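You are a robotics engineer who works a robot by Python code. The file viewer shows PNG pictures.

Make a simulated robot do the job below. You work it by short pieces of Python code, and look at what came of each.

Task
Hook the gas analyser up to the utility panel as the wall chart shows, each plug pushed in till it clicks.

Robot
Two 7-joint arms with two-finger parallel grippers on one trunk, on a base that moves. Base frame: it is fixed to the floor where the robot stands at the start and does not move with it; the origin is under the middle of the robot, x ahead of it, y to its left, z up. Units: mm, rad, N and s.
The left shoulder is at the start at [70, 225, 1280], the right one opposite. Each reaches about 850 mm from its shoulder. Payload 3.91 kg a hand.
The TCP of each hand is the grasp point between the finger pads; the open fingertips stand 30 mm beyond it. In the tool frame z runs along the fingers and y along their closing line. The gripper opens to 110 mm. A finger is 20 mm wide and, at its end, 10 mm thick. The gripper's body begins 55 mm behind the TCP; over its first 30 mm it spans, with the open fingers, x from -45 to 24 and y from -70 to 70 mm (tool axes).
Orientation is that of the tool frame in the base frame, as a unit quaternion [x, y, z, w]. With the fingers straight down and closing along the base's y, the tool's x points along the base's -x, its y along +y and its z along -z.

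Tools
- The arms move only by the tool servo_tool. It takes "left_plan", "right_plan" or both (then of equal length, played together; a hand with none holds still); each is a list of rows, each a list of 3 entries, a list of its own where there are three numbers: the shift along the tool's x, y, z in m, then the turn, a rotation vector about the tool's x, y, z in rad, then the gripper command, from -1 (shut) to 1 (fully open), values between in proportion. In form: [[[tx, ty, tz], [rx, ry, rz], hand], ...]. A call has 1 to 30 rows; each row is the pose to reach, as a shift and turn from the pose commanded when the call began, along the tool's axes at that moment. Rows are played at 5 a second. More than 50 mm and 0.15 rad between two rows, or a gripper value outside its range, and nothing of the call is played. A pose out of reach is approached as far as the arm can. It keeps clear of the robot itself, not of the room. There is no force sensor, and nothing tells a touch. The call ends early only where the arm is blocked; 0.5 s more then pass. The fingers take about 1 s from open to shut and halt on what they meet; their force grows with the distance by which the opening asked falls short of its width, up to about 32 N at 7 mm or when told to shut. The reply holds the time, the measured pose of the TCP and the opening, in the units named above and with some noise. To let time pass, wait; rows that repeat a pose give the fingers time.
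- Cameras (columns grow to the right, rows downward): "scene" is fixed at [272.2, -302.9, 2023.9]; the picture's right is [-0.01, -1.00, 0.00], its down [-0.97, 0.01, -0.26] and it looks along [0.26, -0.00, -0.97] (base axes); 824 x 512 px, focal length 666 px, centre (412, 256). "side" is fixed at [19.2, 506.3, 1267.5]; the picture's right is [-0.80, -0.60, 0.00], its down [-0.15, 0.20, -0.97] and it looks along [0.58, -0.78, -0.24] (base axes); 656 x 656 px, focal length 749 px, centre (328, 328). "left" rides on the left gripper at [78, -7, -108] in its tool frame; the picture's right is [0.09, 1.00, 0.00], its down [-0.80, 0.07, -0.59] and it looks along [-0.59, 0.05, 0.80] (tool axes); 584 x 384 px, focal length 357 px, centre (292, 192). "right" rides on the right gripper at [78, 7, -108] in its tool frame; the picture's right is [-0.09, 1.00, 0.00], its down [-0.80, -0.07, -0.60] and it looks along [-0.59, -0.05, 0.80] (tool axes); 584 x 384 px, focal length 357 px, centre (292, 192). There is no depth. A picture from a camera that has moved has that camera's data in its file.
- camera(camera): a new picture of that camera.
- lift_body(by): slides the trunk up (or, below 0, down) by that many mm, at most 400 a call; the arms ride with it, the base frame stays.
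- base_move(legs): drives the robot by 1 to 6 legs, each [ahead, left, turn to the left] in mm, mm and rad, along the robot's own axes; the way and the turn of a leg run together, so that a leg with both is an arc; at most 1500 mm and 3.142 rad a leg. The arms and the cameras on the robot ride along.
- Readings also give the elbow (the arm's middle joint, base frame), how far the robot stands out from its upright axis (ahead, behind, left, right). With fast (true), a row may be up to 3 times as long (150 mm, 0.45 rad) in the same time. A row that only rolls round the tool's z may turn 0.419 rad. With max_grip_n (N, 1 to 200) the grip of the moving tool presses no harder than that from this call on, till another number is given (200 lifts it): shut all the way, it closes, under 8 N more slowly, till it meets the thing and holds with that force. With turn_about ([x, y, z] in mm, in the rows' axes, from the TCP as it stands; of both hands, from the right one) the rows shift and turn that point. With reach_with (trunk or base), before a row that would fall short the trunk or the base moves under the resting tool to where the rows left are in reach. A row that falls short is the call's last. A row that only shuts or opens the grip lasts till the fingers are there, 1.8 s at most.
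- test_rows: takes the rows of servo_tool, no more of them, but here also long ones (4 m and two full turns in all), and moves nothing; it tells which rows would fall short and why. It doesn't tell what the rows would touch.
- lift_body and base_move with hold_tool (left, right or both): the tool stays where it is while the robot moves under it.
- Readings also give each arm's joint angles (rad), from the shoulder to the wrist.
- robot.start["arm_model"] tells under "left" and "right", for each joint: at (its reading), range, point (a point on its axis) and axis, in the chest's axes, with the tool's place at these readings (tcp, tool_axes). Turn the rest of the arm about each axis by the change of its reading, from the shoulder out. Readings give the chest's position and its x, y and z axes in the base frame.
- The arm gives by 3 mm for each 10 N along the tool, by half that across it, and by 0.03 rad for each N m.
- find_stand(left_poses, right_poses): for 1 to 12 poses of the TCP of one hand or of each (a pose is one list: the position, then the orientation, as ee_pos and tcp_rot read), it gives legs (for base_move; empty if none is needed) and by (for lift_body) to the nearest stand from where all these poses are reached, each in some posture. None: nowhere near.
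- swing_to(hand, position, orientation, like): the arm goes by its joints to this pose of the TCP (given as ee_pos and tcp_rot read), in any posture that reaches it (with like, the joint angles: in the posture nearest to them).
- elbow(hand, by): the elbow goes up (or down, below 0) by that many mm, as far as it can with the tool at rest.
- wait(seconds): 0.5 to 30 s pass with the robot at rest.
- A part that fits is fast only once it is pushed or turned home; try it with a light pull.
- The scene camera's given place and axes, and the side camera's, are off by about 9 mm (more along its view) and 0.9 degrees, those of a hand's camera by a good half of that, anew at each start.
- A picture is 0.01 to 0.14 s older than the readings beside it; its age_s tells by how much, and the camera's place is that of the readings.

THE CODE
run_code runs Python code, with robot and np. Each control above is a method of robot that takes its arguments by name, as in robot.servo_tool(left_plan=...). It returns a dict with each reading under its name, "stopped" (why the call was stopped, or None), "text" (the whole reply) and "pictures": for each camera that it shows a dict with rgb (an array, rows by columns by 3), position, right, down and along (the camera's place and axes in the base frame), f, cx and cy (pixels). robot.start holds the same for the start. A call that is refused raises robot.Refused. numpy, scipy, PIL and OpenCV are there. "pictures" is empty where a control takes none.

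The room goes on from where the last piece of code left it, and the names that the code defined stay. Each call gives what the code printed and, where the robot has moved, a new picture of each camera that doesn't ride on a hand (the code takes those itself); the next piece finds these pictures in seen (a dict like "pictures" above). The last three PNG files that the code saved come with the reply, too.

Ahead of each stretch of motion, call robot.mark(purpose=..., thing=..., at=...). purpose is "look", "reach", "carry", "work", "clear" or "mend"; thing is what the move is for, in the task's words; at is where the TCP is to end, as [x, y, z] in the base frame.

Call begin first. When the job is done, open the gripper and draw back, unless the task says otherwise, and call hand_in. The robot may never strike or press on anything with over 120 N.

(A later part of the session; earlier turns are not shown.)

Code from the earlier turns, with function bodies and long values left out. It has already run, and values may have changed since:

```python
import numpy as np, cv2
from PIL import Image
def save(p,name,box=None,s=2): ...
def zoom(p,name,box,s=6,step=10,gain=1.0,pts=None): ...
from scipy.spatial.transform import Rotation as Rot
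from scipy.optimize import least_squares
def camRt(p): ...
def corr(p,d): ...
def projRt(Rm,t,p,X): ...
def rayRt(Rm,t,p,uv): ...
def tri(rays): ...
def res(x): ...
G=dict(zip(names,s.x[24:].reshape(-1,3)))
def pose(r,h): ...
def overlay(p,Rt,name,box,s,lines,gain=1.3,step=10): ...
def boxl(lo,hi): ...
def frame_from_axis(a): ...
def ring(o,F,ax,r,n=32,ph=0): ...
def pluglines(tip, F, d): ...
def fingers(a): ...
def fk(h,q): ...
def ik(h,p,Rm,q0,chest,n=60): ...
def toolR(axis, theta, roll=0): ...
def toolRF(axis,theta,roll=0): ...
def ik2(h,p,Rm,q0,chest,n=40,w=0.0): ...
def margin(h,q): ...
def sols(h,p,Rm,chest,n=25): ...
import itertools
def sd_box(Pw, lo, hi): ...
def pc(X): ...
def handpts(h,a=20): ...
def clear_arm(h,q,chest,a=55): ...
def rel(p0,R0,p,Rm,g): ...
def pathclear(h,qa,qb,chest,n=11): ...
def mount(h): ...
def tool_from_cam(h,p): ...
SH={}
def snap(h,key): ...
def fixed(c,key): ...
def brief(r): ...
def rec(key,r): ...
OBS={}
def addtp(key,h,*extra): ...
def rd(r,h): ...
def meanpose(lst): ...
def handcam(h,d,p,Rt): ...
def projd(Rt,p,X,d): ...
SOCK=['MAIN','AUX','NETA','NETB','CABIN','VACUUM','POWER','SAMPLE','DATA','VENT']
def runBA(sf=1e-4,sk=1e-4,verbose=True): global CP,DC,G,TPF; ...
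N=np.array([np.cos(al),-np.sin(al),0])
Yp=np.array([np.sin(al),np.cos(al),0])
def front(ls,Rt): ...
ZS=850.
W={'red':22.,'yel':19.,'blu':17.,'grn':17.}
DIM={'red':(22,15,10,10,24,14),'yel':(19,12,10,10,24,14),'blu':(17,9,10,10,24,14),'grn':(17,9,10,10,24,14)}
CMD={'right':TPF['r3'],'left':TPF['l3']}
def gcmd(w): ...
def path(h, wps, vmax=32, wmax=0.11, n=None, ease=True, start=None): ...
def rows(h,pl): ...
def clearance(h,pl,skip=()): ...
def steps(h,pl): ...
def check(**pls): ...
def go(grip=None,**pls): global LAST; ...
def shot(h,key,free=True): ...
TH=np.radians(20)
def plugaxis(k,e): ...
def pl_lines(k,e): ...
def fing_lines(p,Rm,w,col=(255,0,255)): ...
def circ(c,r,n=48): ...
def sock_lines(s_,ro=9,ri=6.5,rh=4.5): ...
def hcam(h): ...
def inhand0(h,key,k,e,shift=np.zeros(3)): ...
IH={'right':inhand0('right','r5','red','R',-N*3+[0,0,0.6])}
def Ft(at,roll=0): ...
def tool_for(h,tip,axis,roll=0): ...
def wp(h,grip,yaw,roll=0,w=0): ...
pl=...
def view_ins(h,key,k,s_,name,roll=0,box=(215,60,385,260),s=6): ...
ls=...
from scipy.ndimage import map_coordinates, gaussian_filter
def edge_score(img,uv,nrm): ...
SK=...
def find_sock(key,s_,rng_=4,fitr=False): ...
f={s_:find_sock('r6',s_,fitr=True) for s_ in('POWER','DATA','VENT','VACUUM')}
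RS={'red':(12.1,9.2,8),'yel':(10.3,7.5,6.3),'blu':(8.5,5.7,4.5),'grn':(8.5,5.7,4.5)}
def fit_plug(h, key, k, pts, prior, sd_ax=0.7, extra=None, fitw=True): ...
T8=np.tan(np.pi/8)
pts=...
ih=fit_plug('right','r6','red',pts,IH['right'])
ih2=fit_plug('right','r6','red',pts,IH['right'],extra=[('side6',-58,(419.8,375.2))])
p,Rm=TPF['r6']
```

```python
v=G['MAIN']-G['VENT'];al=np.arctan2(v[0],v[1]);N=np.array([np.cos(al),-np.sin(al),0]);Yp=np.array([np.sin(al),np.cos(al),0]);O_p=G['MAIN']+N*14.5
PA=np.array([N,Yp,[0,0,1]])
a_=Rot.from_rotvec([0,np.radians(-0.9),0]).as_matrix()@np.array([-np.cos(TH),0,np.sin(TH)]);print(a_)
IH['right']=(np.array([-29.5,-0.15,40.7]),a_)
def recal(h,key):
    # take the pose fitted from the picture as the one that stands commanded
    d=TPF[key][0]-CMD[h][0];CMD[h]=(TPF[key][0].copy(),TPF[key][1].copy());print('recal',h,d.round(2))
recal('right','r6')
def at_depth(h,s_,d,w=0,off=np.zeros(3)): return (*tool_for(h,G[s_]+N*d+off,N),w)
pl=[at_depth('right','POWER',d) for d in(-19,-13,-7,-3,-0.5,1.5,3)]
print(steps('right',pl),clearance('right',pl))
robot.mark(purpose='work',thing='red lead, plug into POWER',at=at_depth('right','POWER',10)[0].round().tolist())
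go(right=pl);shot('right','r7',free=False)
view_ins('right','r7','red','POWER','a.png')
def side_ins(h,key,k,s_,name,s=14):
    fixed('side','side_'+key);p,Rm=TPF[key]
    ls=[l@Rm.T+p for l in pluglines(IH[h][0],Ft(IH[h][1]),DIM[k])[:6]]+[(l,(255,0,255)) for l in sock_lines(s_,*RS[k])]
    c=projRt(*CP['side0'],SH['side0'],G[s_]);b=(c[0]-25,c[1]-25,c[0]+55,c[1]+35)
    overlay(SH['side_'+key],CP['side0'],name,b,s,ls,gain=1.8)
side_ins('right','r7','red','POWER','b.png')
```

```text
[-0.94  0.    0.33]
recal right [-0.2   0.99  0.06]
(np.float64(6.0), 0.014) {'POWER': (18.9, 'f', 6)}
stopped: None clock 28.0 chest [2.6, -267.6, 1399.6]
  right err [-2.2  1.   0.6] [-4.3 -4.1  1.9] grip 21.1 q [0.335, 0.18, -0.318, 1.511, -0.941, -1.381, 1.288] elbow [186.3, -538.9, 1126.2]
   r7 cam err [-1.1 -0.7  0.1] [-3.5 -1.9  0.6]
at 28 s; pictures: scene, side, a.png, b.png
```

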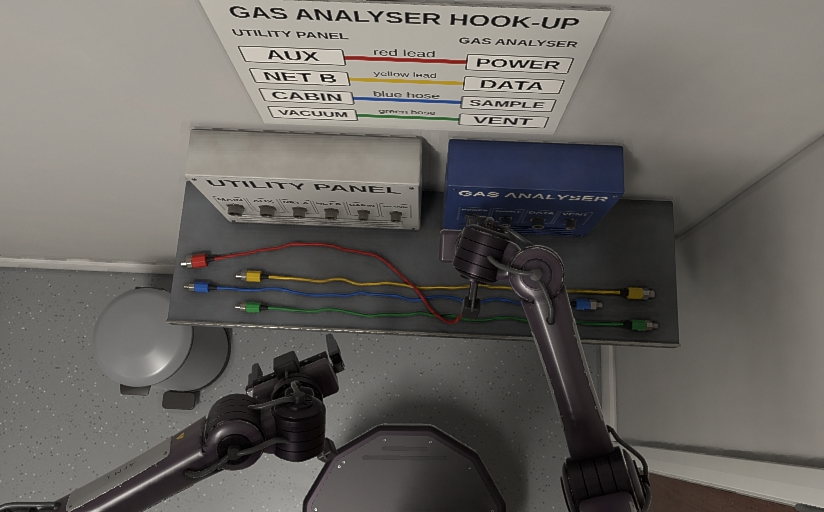

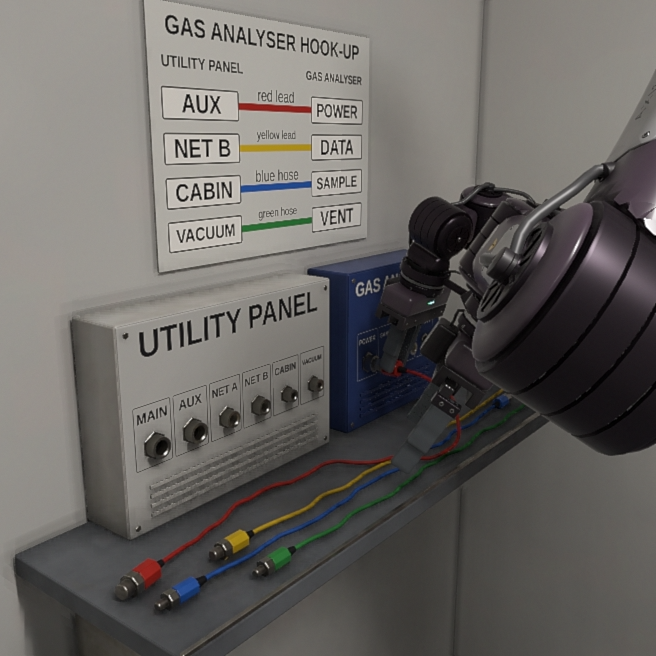

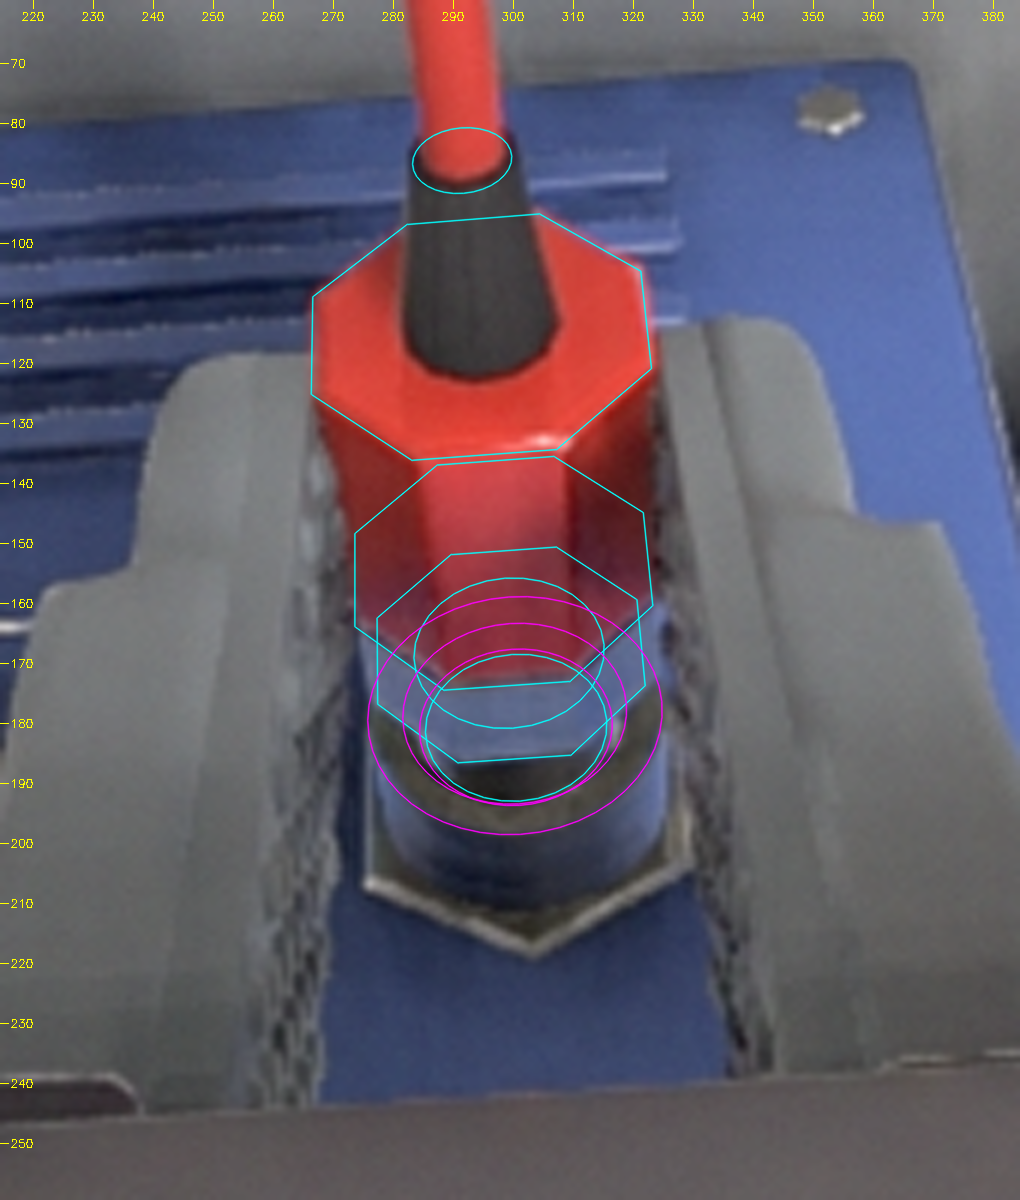

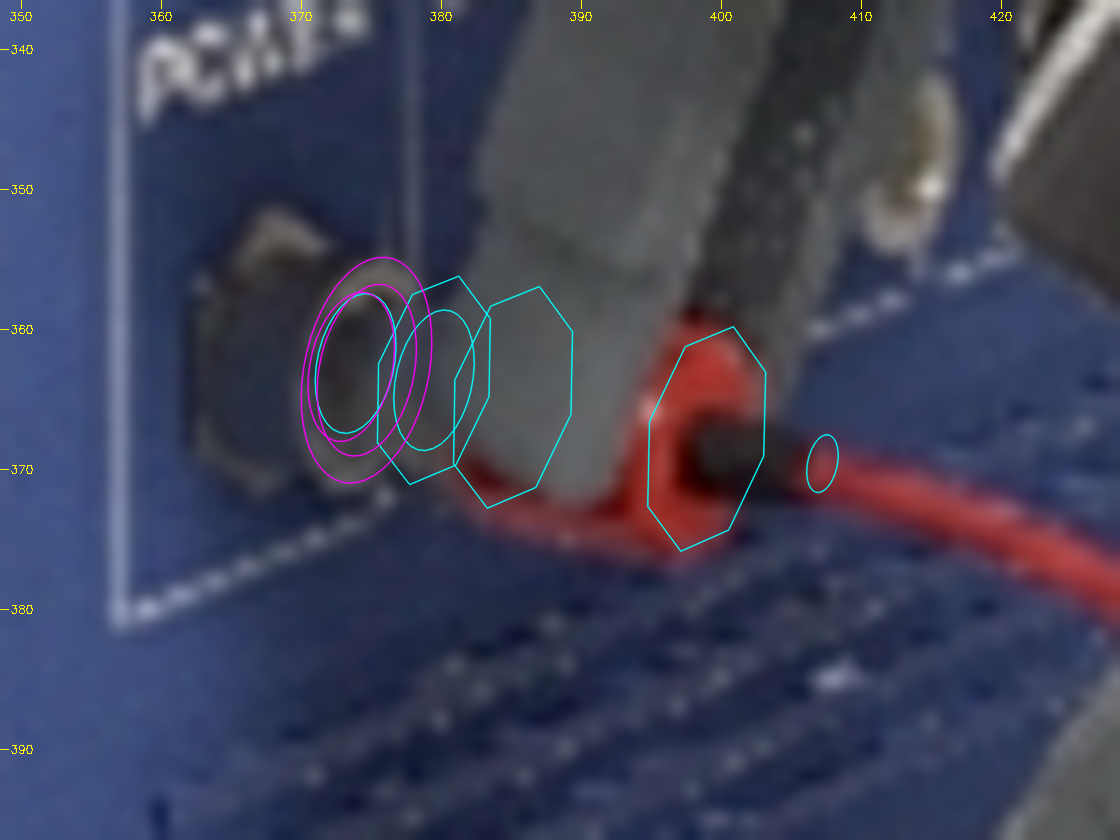

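```python
pl=[at_depth('right','POWER',d) for d in(5.5,8,10.5,12.5,13.5,13.5)]
go(right=pl);shot('right','r8',free=False)
view_ins('right','r8','red','POWER','a.png');side_ins('right','r8','red','POWER','b.png')
zoom(SH['r8'],'c.png',(255,30,375,220),6,gain=1.8)
```

```text
stopped: None clock 29.7 chest [1.3, -267.9, 1399.7]
  right err [-4.   0.6  0.5] [-8.1  3.9  1.2] grip 21.1 q [0.367, 0.171, -0.319, 1.466, -0.932, -1.375, 1.274] elbow [194.8, -536.3, 1132.2]
   r8 cam err [-4.3 -0.1  0.3] [-6.2  3.5  3.2]
at 30 s; pictures: scene, side, a.png, b.png, c.png
```

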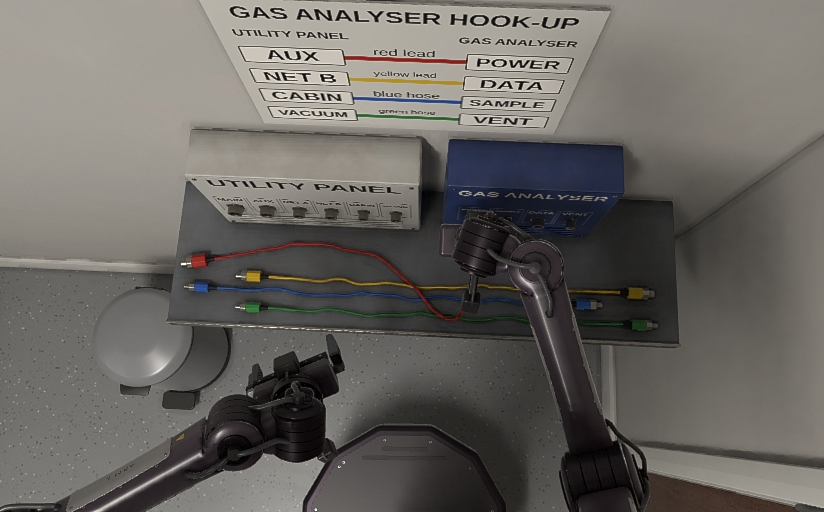

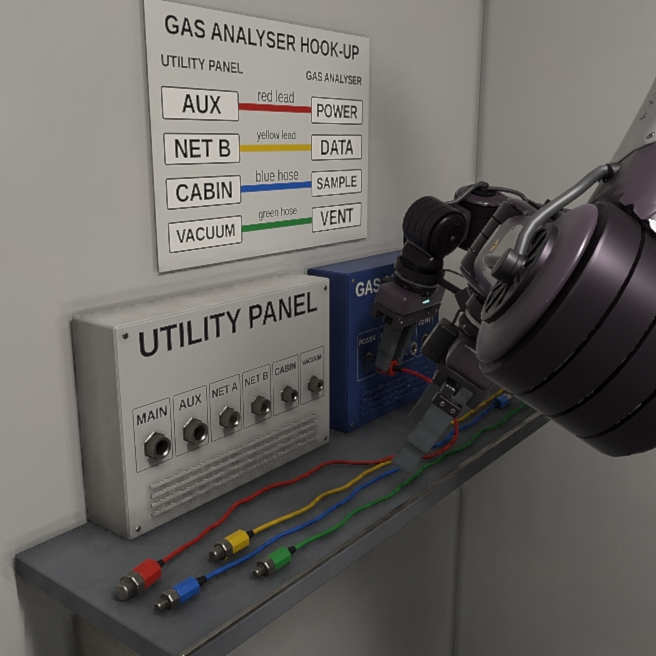

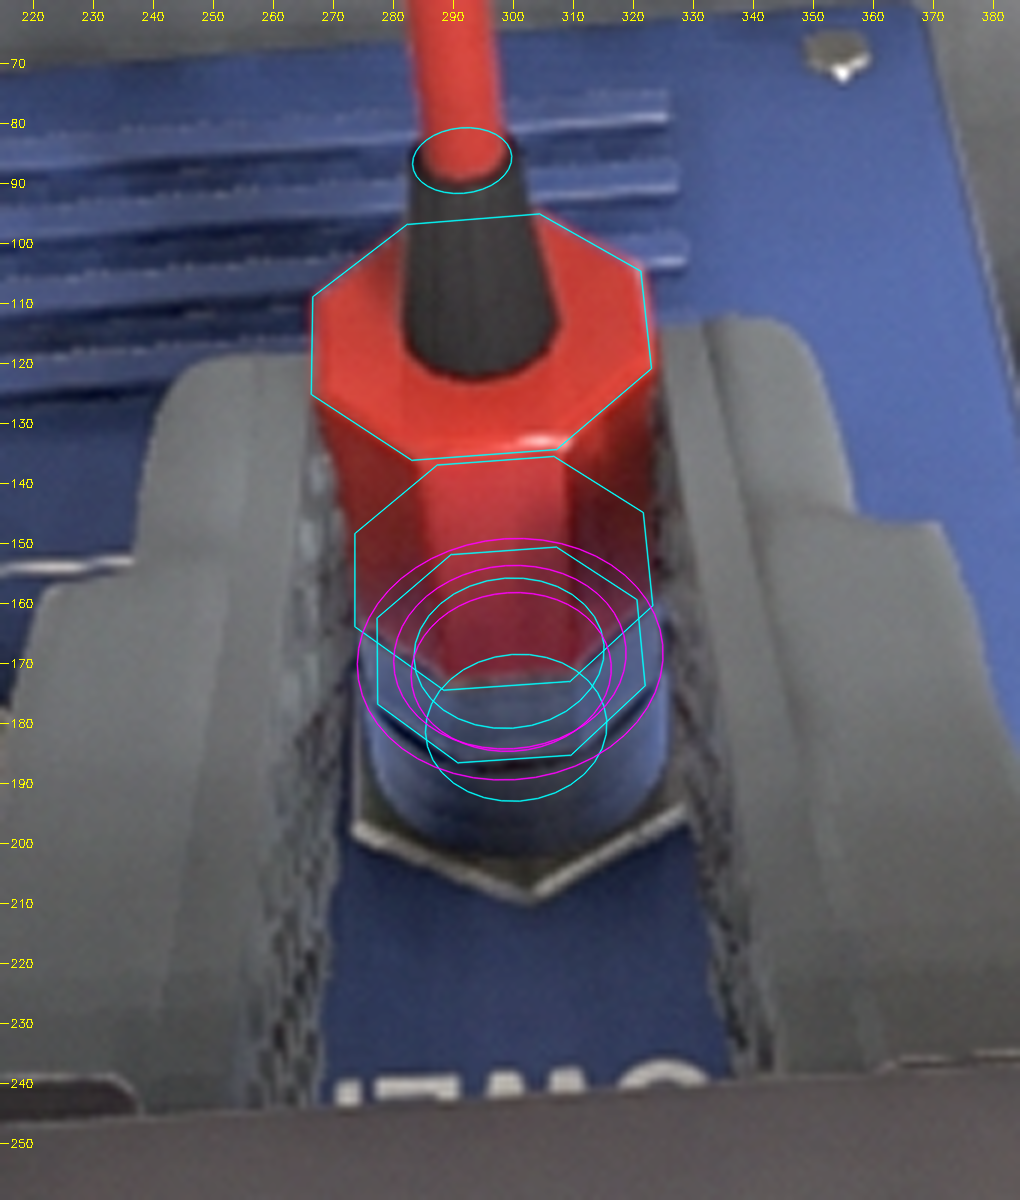

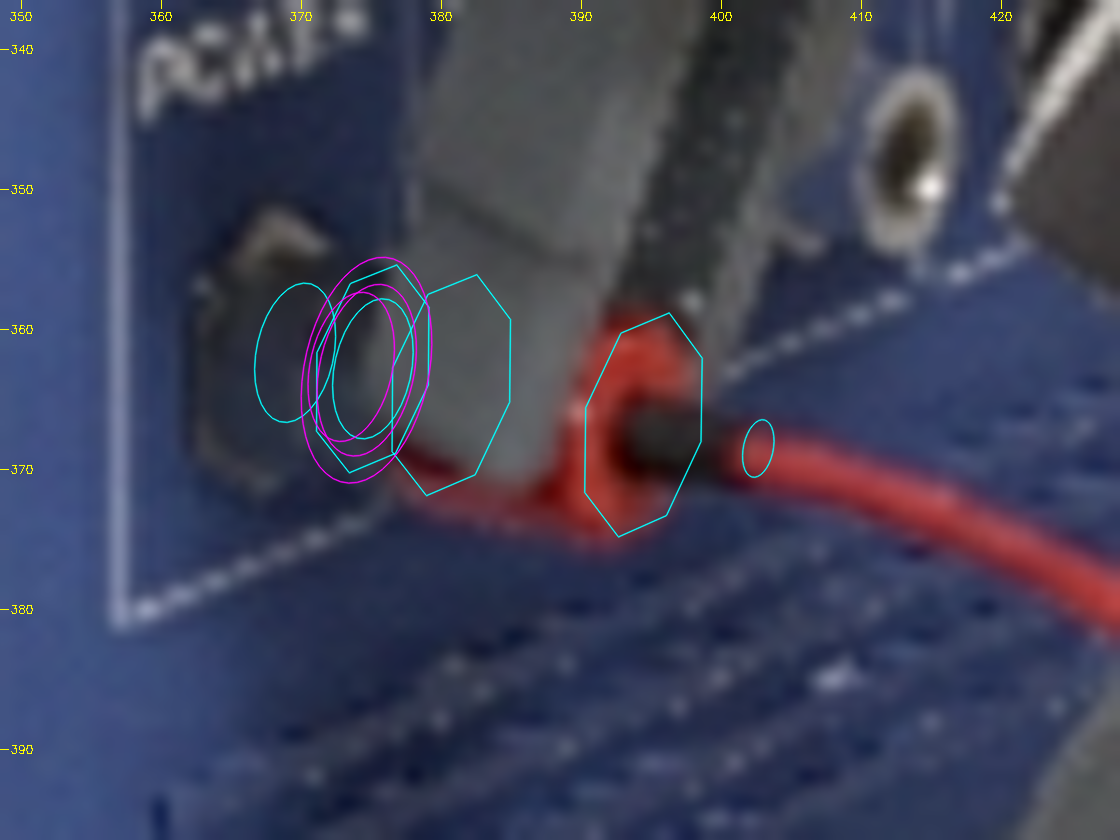

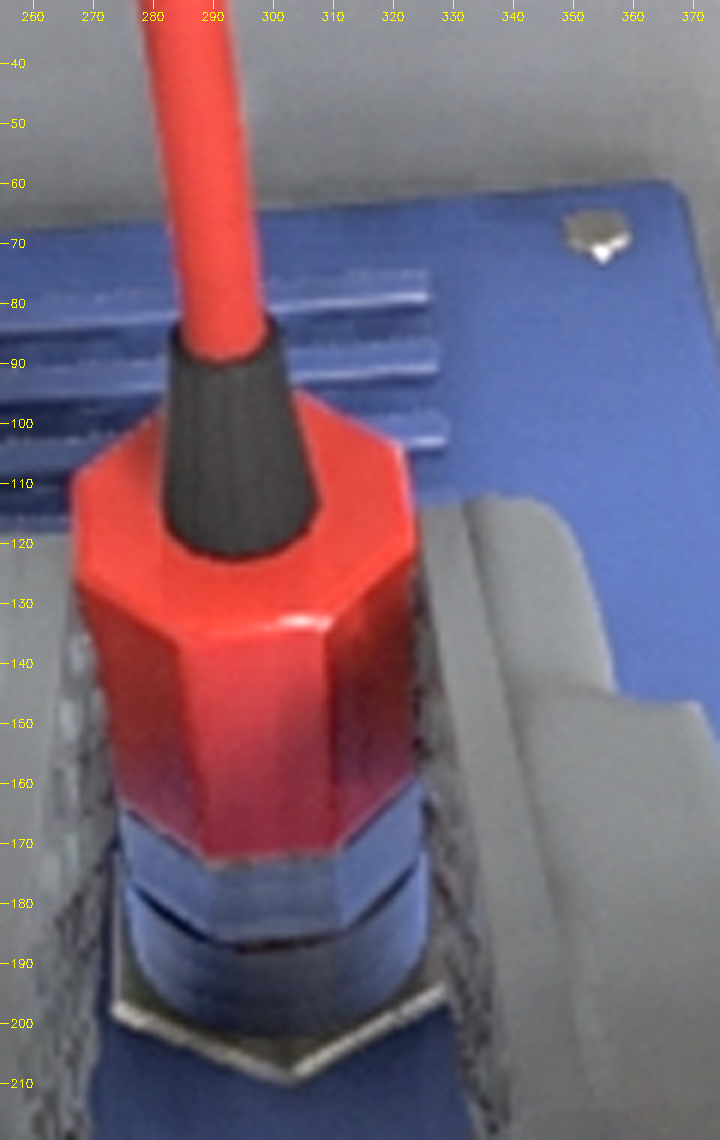

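```python
pl=[at_depth('right','POWER',d) for d in(10.5,8,6.5,6.5)]
go(right=pl);shot('right','r9',free=False)
def strip(keys,name,box=(255,30,375,220),s=5,gain=1.8):
    ims=[]
    for k in keys:
        zoom(SH[k],'/tmp/t.png',box,s,gain=gain);ims.append(np.array(Image.open('/tmp/t.png')))
    Image.fromarray(np.hstack(ims)).save(name)
strip(['r7','r8','r9'],'a.png')
```

```text
stopped: None clock 30.6 chest [6.4, -267.2, 1400.9]
  right err [2.6 0.3 0.1] [-4.3 -6.4  1.9] grip 21.1 q [0.347, 0.185, -0.326, 1.501, -0.925, -1.368, 1.281] elbow [189.8, -543.1, 1131.1]
   r9 cam err [ 2.2 -0.6  0.7] [-2.7 -9.8  3.3]
at 31 s; pictures: scene, side, t.png, a.png
```

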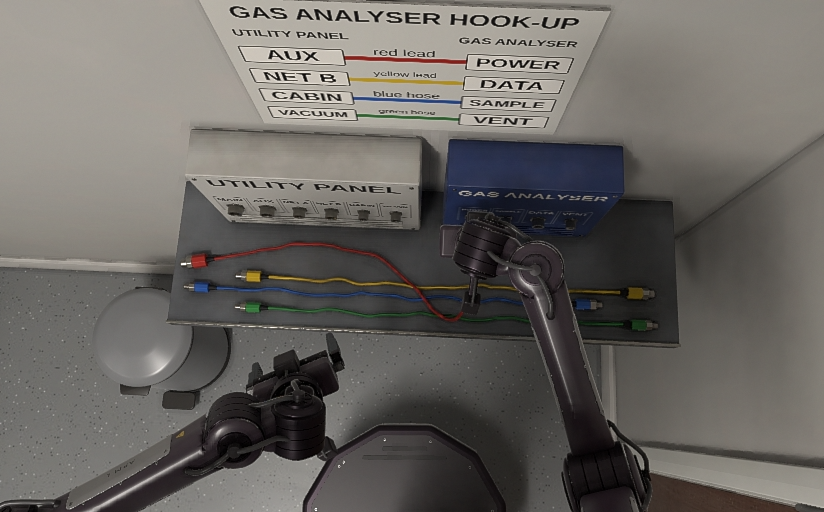

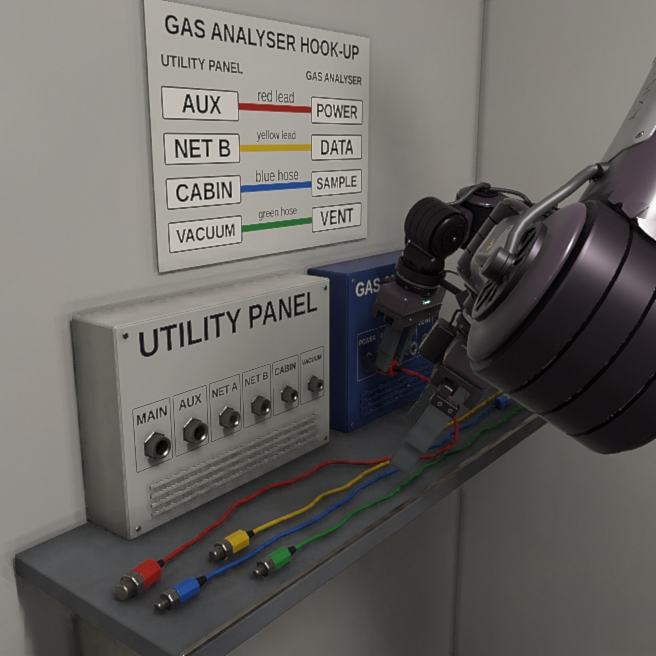

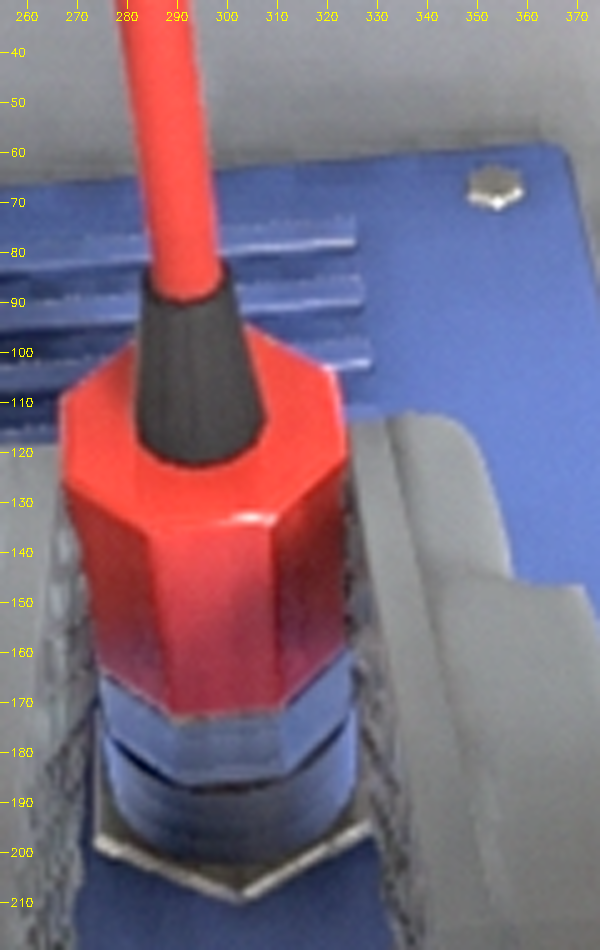

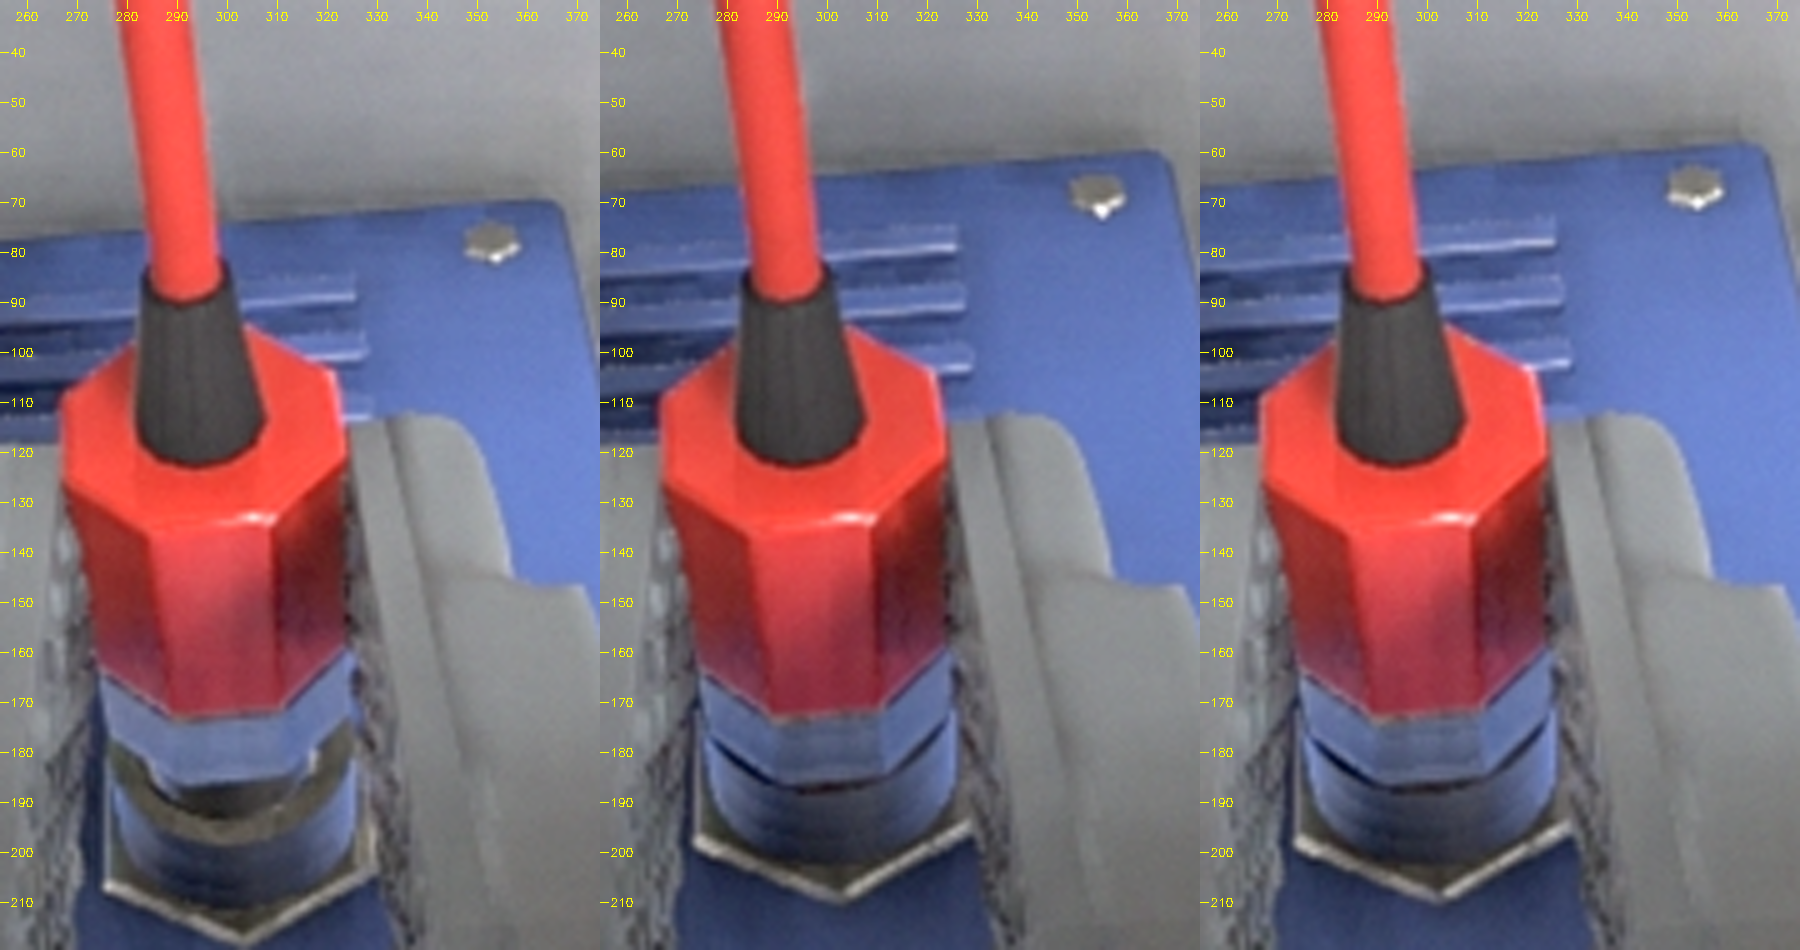

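```python
def onz(key,uv,z,ck=None):
    o,d=rayRt(*CP[ck or key],SH[key],uv);return o+d*(z-o[2])/d[2]
print('yellow cable by blue R',[pc(onz('r4',uv,852.7)).round(1) for uv in[(200,52),(211,85),(221,125)]],pc(plugaxis('blu','R')[0]))
print('red L now',pc(onz('side0',(121.5,593),861)),pc(onz('side0',(163.5,562),861)))
def grasp_pose(g,a,k,clear=1.0,roll=0,th=None):
    th=TH if th is None else th
    Rm=toolR(a,th,roll);tz=ZS+clear+10*np.sin(th)+abs(np.sin(roll))*(W[k]/2+10)
    d=(g[2]-tz)/-Rm[2,2];return g+Rm[:,2]*d-Rm[:,2]*30,Rm
def release(h,s_,k,wo=None):
    wo=wo or W[k]+13
    p,Rm,_=at_depth(h,s_,9.5)
    pl=[(p,Rm,0),(p,Rm,wo)]
    pl+=path(h,[(p-Rm[:,2]*22,Rm,wo),(p-Rm[:,2]*45-N*22,Rm,wo)],start=(p,Rm,wo),vmax=20,n=4)
    return pl
plr=release('right','POWER','red');print(steps('right',plr),clearance('right',plr))
robot.mark(purpose='clear',thing='red lead, plug in POWER',at=plr[-1][0].round().tolist())
go(right=plr);shot('right','r10')
save(SH['r10'],'a.png')
GP={}
for h,e in(('left','L'),('right','R')):
    g,a=plugaxis('blu',e);p,Rm=grasp_pose(g,a,'blu');GP[h]=(p,Rm,a);print(h,g,a,p)
def preg(h): p,Rm,a=GP[h];return p+[0,0,34]-a*8,Rm
def yawR(y,th=TH): return toolR(Rot.from_rotvec([0,0,y]).as_matrix()@N,th)
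pR=path('right',[(np.array([490,-500,1010.]),yawR(-0.8),30),(preg('right')[0]+[0,6,35],GP['right'][1],26),(*preg('right'),25)],n=22)
pL=path('left',[(np.array([450,20,985.]),yawR(1.2),45),(preg('left')[0]+[-5,-5,28],GP['left'][1],26),(*preg('left'),25)],n=22)
check(left=pL,right=pR)
```

```text
yellow cable by blue R [array([-101.5, -574.3,  852.7]), array([-100.6, -592.9,  852.7]), array([-101. , -620.3,  852.7])] [-125.25 -602.27  858.5 ]
red L now [-86.09 113.46 861.  ] [-75.2   54.82 861.  ]
(np.float64(18.5), 0.0) {'ana': (21.6, 'conn', 0), 'POWER': (12.4, 'f', 0), 'SAMPLE': (20.0, 'f', 1)}
stopped: None clock 33.1 chest [4.5, -265.8, 1400.6]
  right err [-1.  -1.  -1.3] [-3.9  1.8 -0.1] grip 34.9 q [0.22, -0.007, -0.103, 1.702, -1.087, -1.609, 1.225] elbow [154.9, -488.3, 1113.1]
   r10 cam err [-0.9 -0.3  0.2] [-3.3  0.3  1. ]
left [495.32  82.6  858.5 ] [0.03 1.   0.  ] [495.03  73.83 882.61]
right [ 470.63 -590.97  858.5 ] [-0.04 -1.    0.  ] [ 470.94 -582.2   882.61]
left 22 rows (np.float64(16.6), 0.095) {}
right 22 rows (np.float64(14.6), 0.127) {}
every row is in reach
at 33 s; pictures: scene, side, a.png
```

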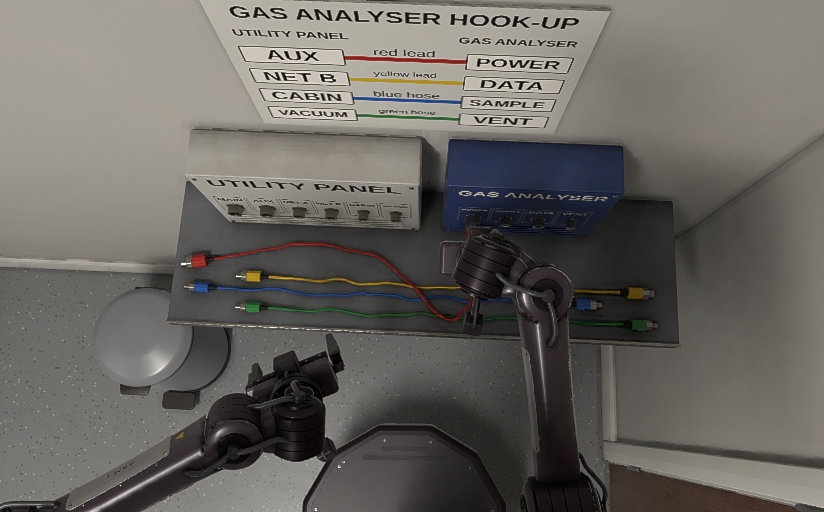

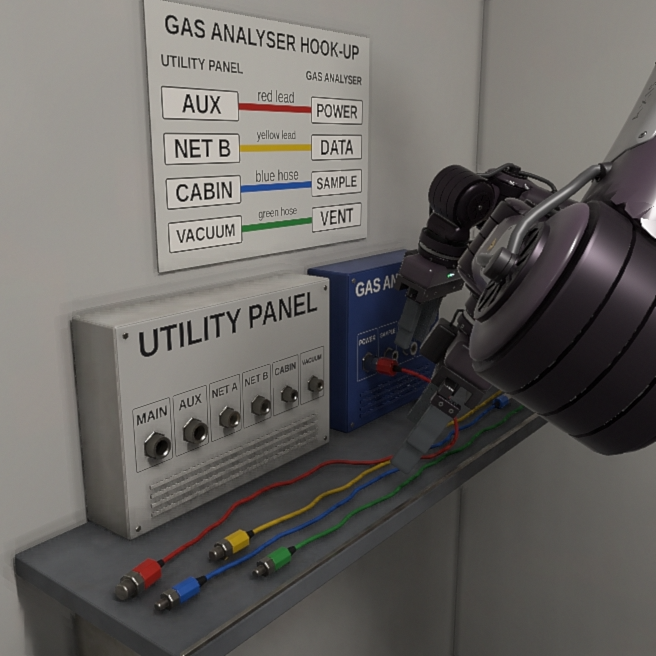

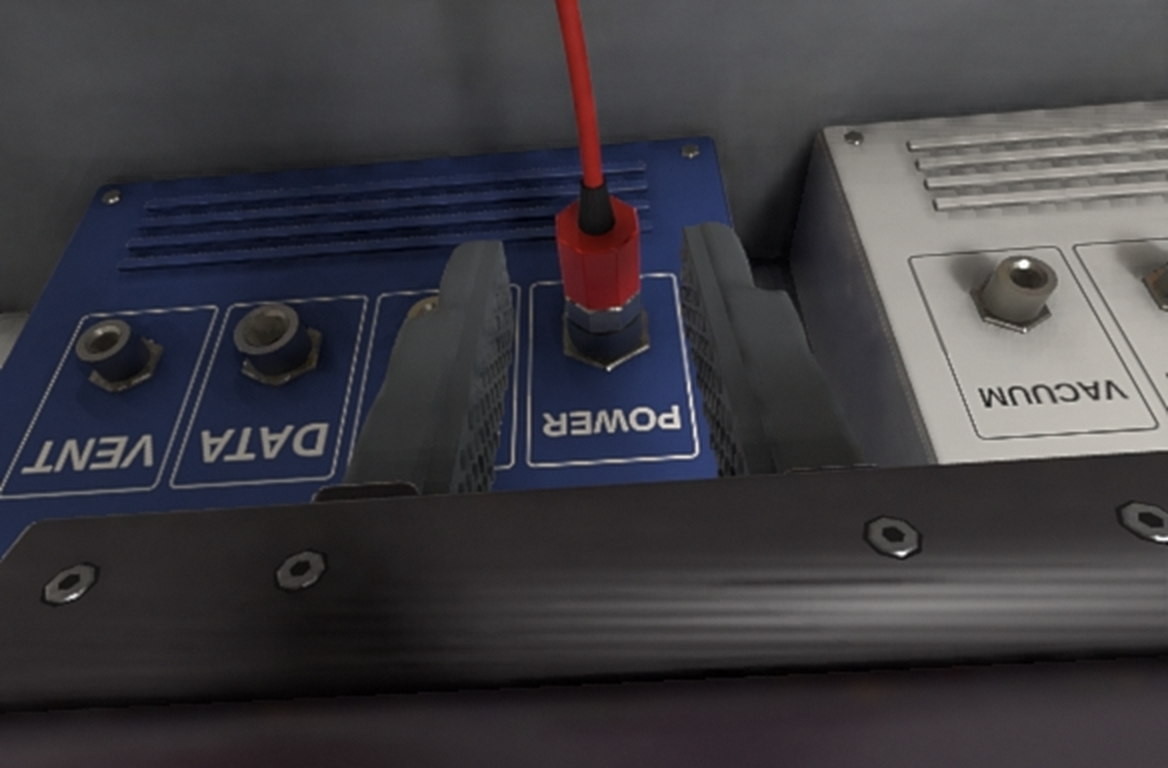

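```python
robot.mark(purpose='reach',thing='blue hose, both plugs',at=GP['left'][0].round().tolist())
go(left=pL,right=pR);shot('left','l11');shot('right','r11')
def view_pick(h,key,k,e,name,others=()):
    ls=pl_lines(k,e)+fing_lines(*TPF[key],LAST[h+'_grip_width'])
    for o in others: ls+=pl_lines(*o)
    overlay(SH[key],CP[key],name,(190,20,410,200),6,front(ls,CP[key]),gain=1.8)
view_pick('left','l11','blu','L','a.png');view_pick('right','r11','blu','R','b.png')
Image.fromarray(np.hstack([SH['l11']['rgb'],SH['r11']['rgb']])).resize((1752,576),Image.LANCZOS).save('c.png')
```

```text
stopped: None clock 38.3 chest [4.8, -267.7, 1399.3]
  left err [ 0.3  1.1 -0.5] [-2.2  2.9  0.9] grip 25.0 q [0.155, 0.323, -0.183, 1.463, -0.082, -1.597, 1.752] elbow [131.1, 50.0, 1118.0]
  right err [ 0.1 -0.4 -0. ] [-3.5  2.5  0.1] grip 28.8 q [0.11, 0.298, -0.141, 1.529, -0.449, -1.658, 2.162] elbow [123.4, -581.7, 1116.0]
   l11 cam err [-0.4  1.6  0.5] [-2.3  2.6 -0.5]
   r11 cam err [-1.1 -0.6  0.4] [-3.1  2.3  2.8]
at 38 s; pictures: scene, side, a.png, b.png, c.png
```

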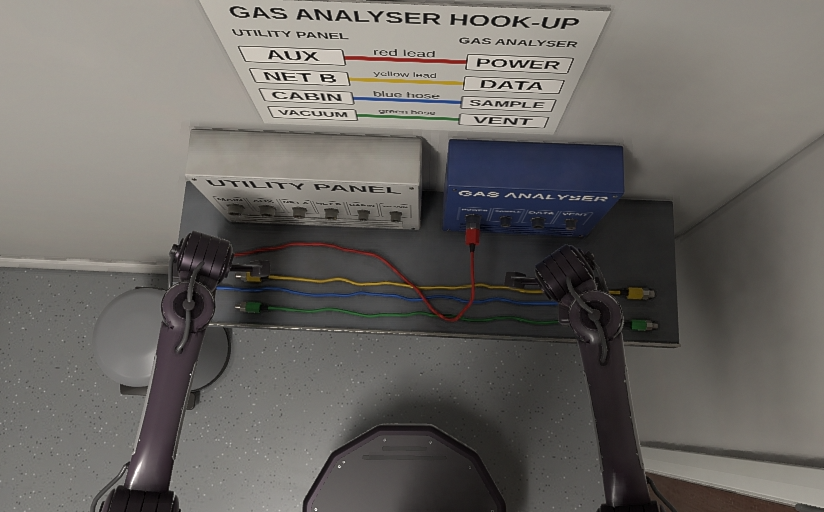

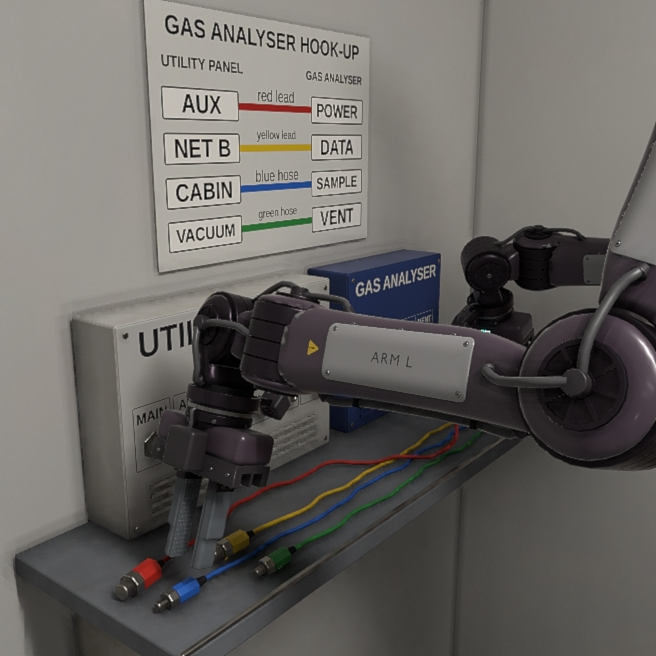

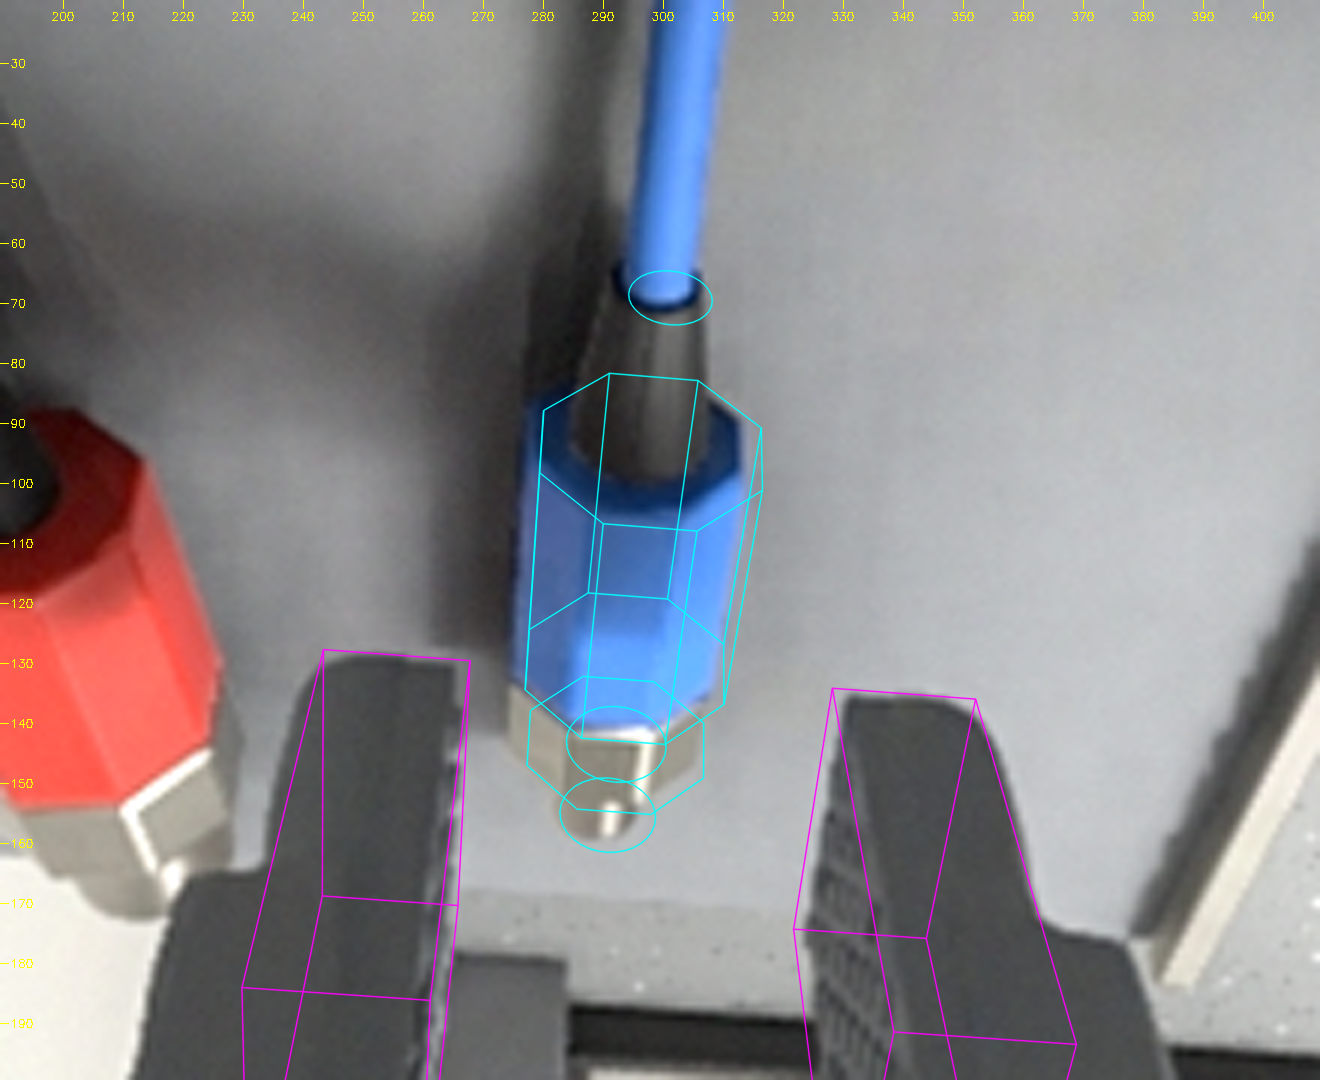

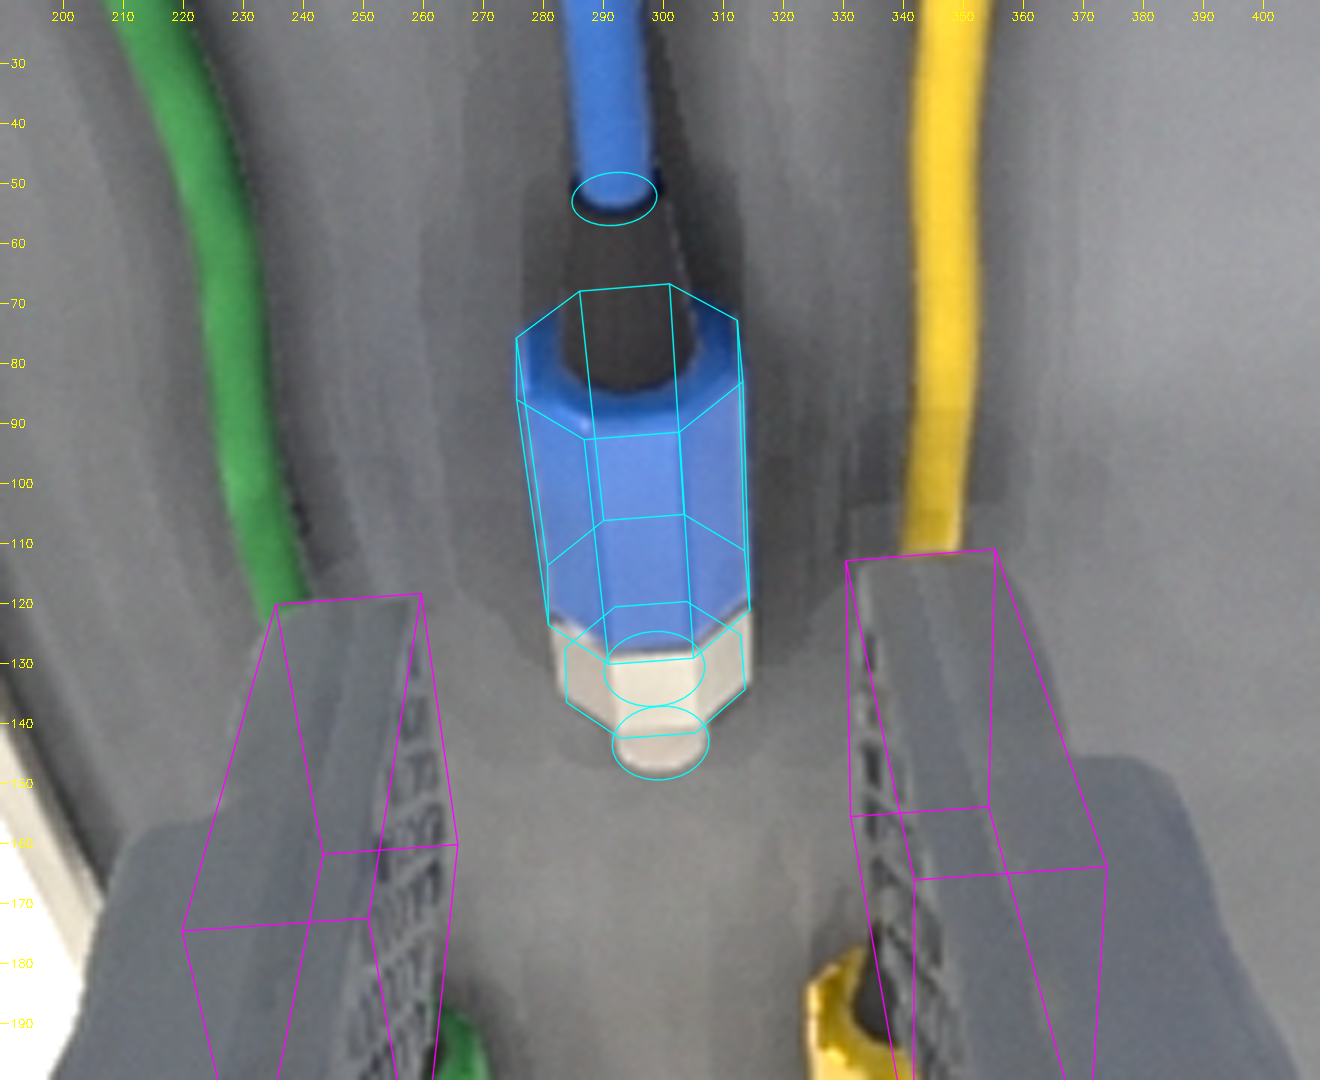

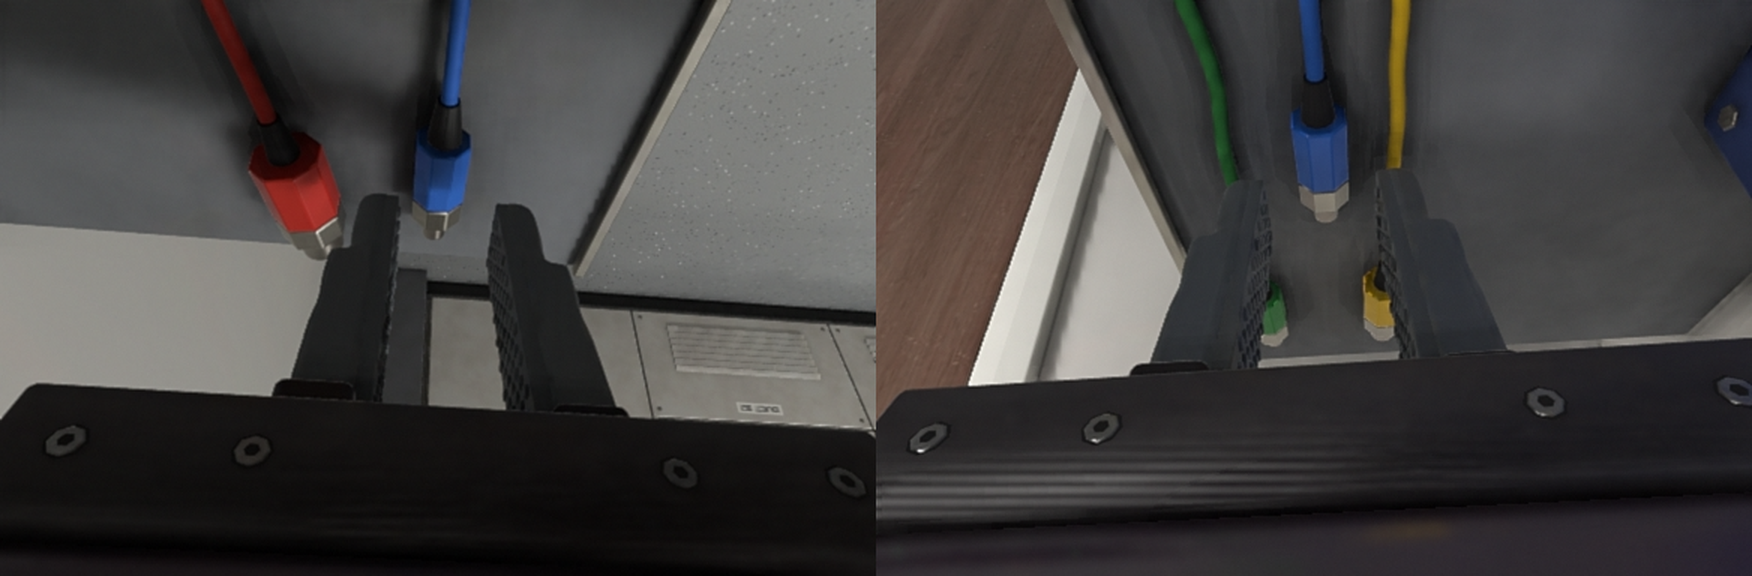

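```python
OBS['l11']={'bluL':(299.0,66.4),'bluLt':(289.7,153.5)}
OBS['r11']={'bluR':(292.2,50.2),'bluRt':(299.5,142.3)}
runBA(verbose=False)
for n in('bluL','bluLt','bluR','bluRt'):print(n,G[n])
for h,k in(('left','l11'),('right','r11')):print(h,TPF[k][0]-CMD[h][0],Rot.from_matrix(TPF[k][1]@CMD[h][1].T).as_rotvec()*1000)
snap('right','r11b')
strip(['r11','r11b'],'a.png',(220,40,380,200))
fixed('side','side11')
ls=fing_lines(*TPF['l11'],25)+pl_lines('blu','L')
overlay(SH['side11'],CP['side0'],'b.png',(100,500,260,625),8,ls)
```

```text
cost 68.68322009463772
scene [4.26 2.22 7.44] [-1.12 -0.91 -0.76] [0. 0.]
side [-1.2   2.73 -0.  ] [0.34 0.68 0.31] [ 0. -0.]
left [-1.44 -2.26  4.9 ] [ 0.11 -0.2   0.24] [ 0. -0.]
right [-2.84  3.66  7.13] [ 0.02  0.29 -0.23] [-0. -0.]
bluL [495.27  56.32 857.94]
bluLt [497.01 114.75 857.81]
bluR [ 471.76 -565.02  857.77]
bluRt [ 469.6  -623.25  857.89]
left [-0.16  0.82  0.23] [-1.56  2.23  0.08]
right [-0.25 -0.59  0.29] [-2.71  1.89  1.23]
at 38 s; pictures: t.png, a.png, b.png
```

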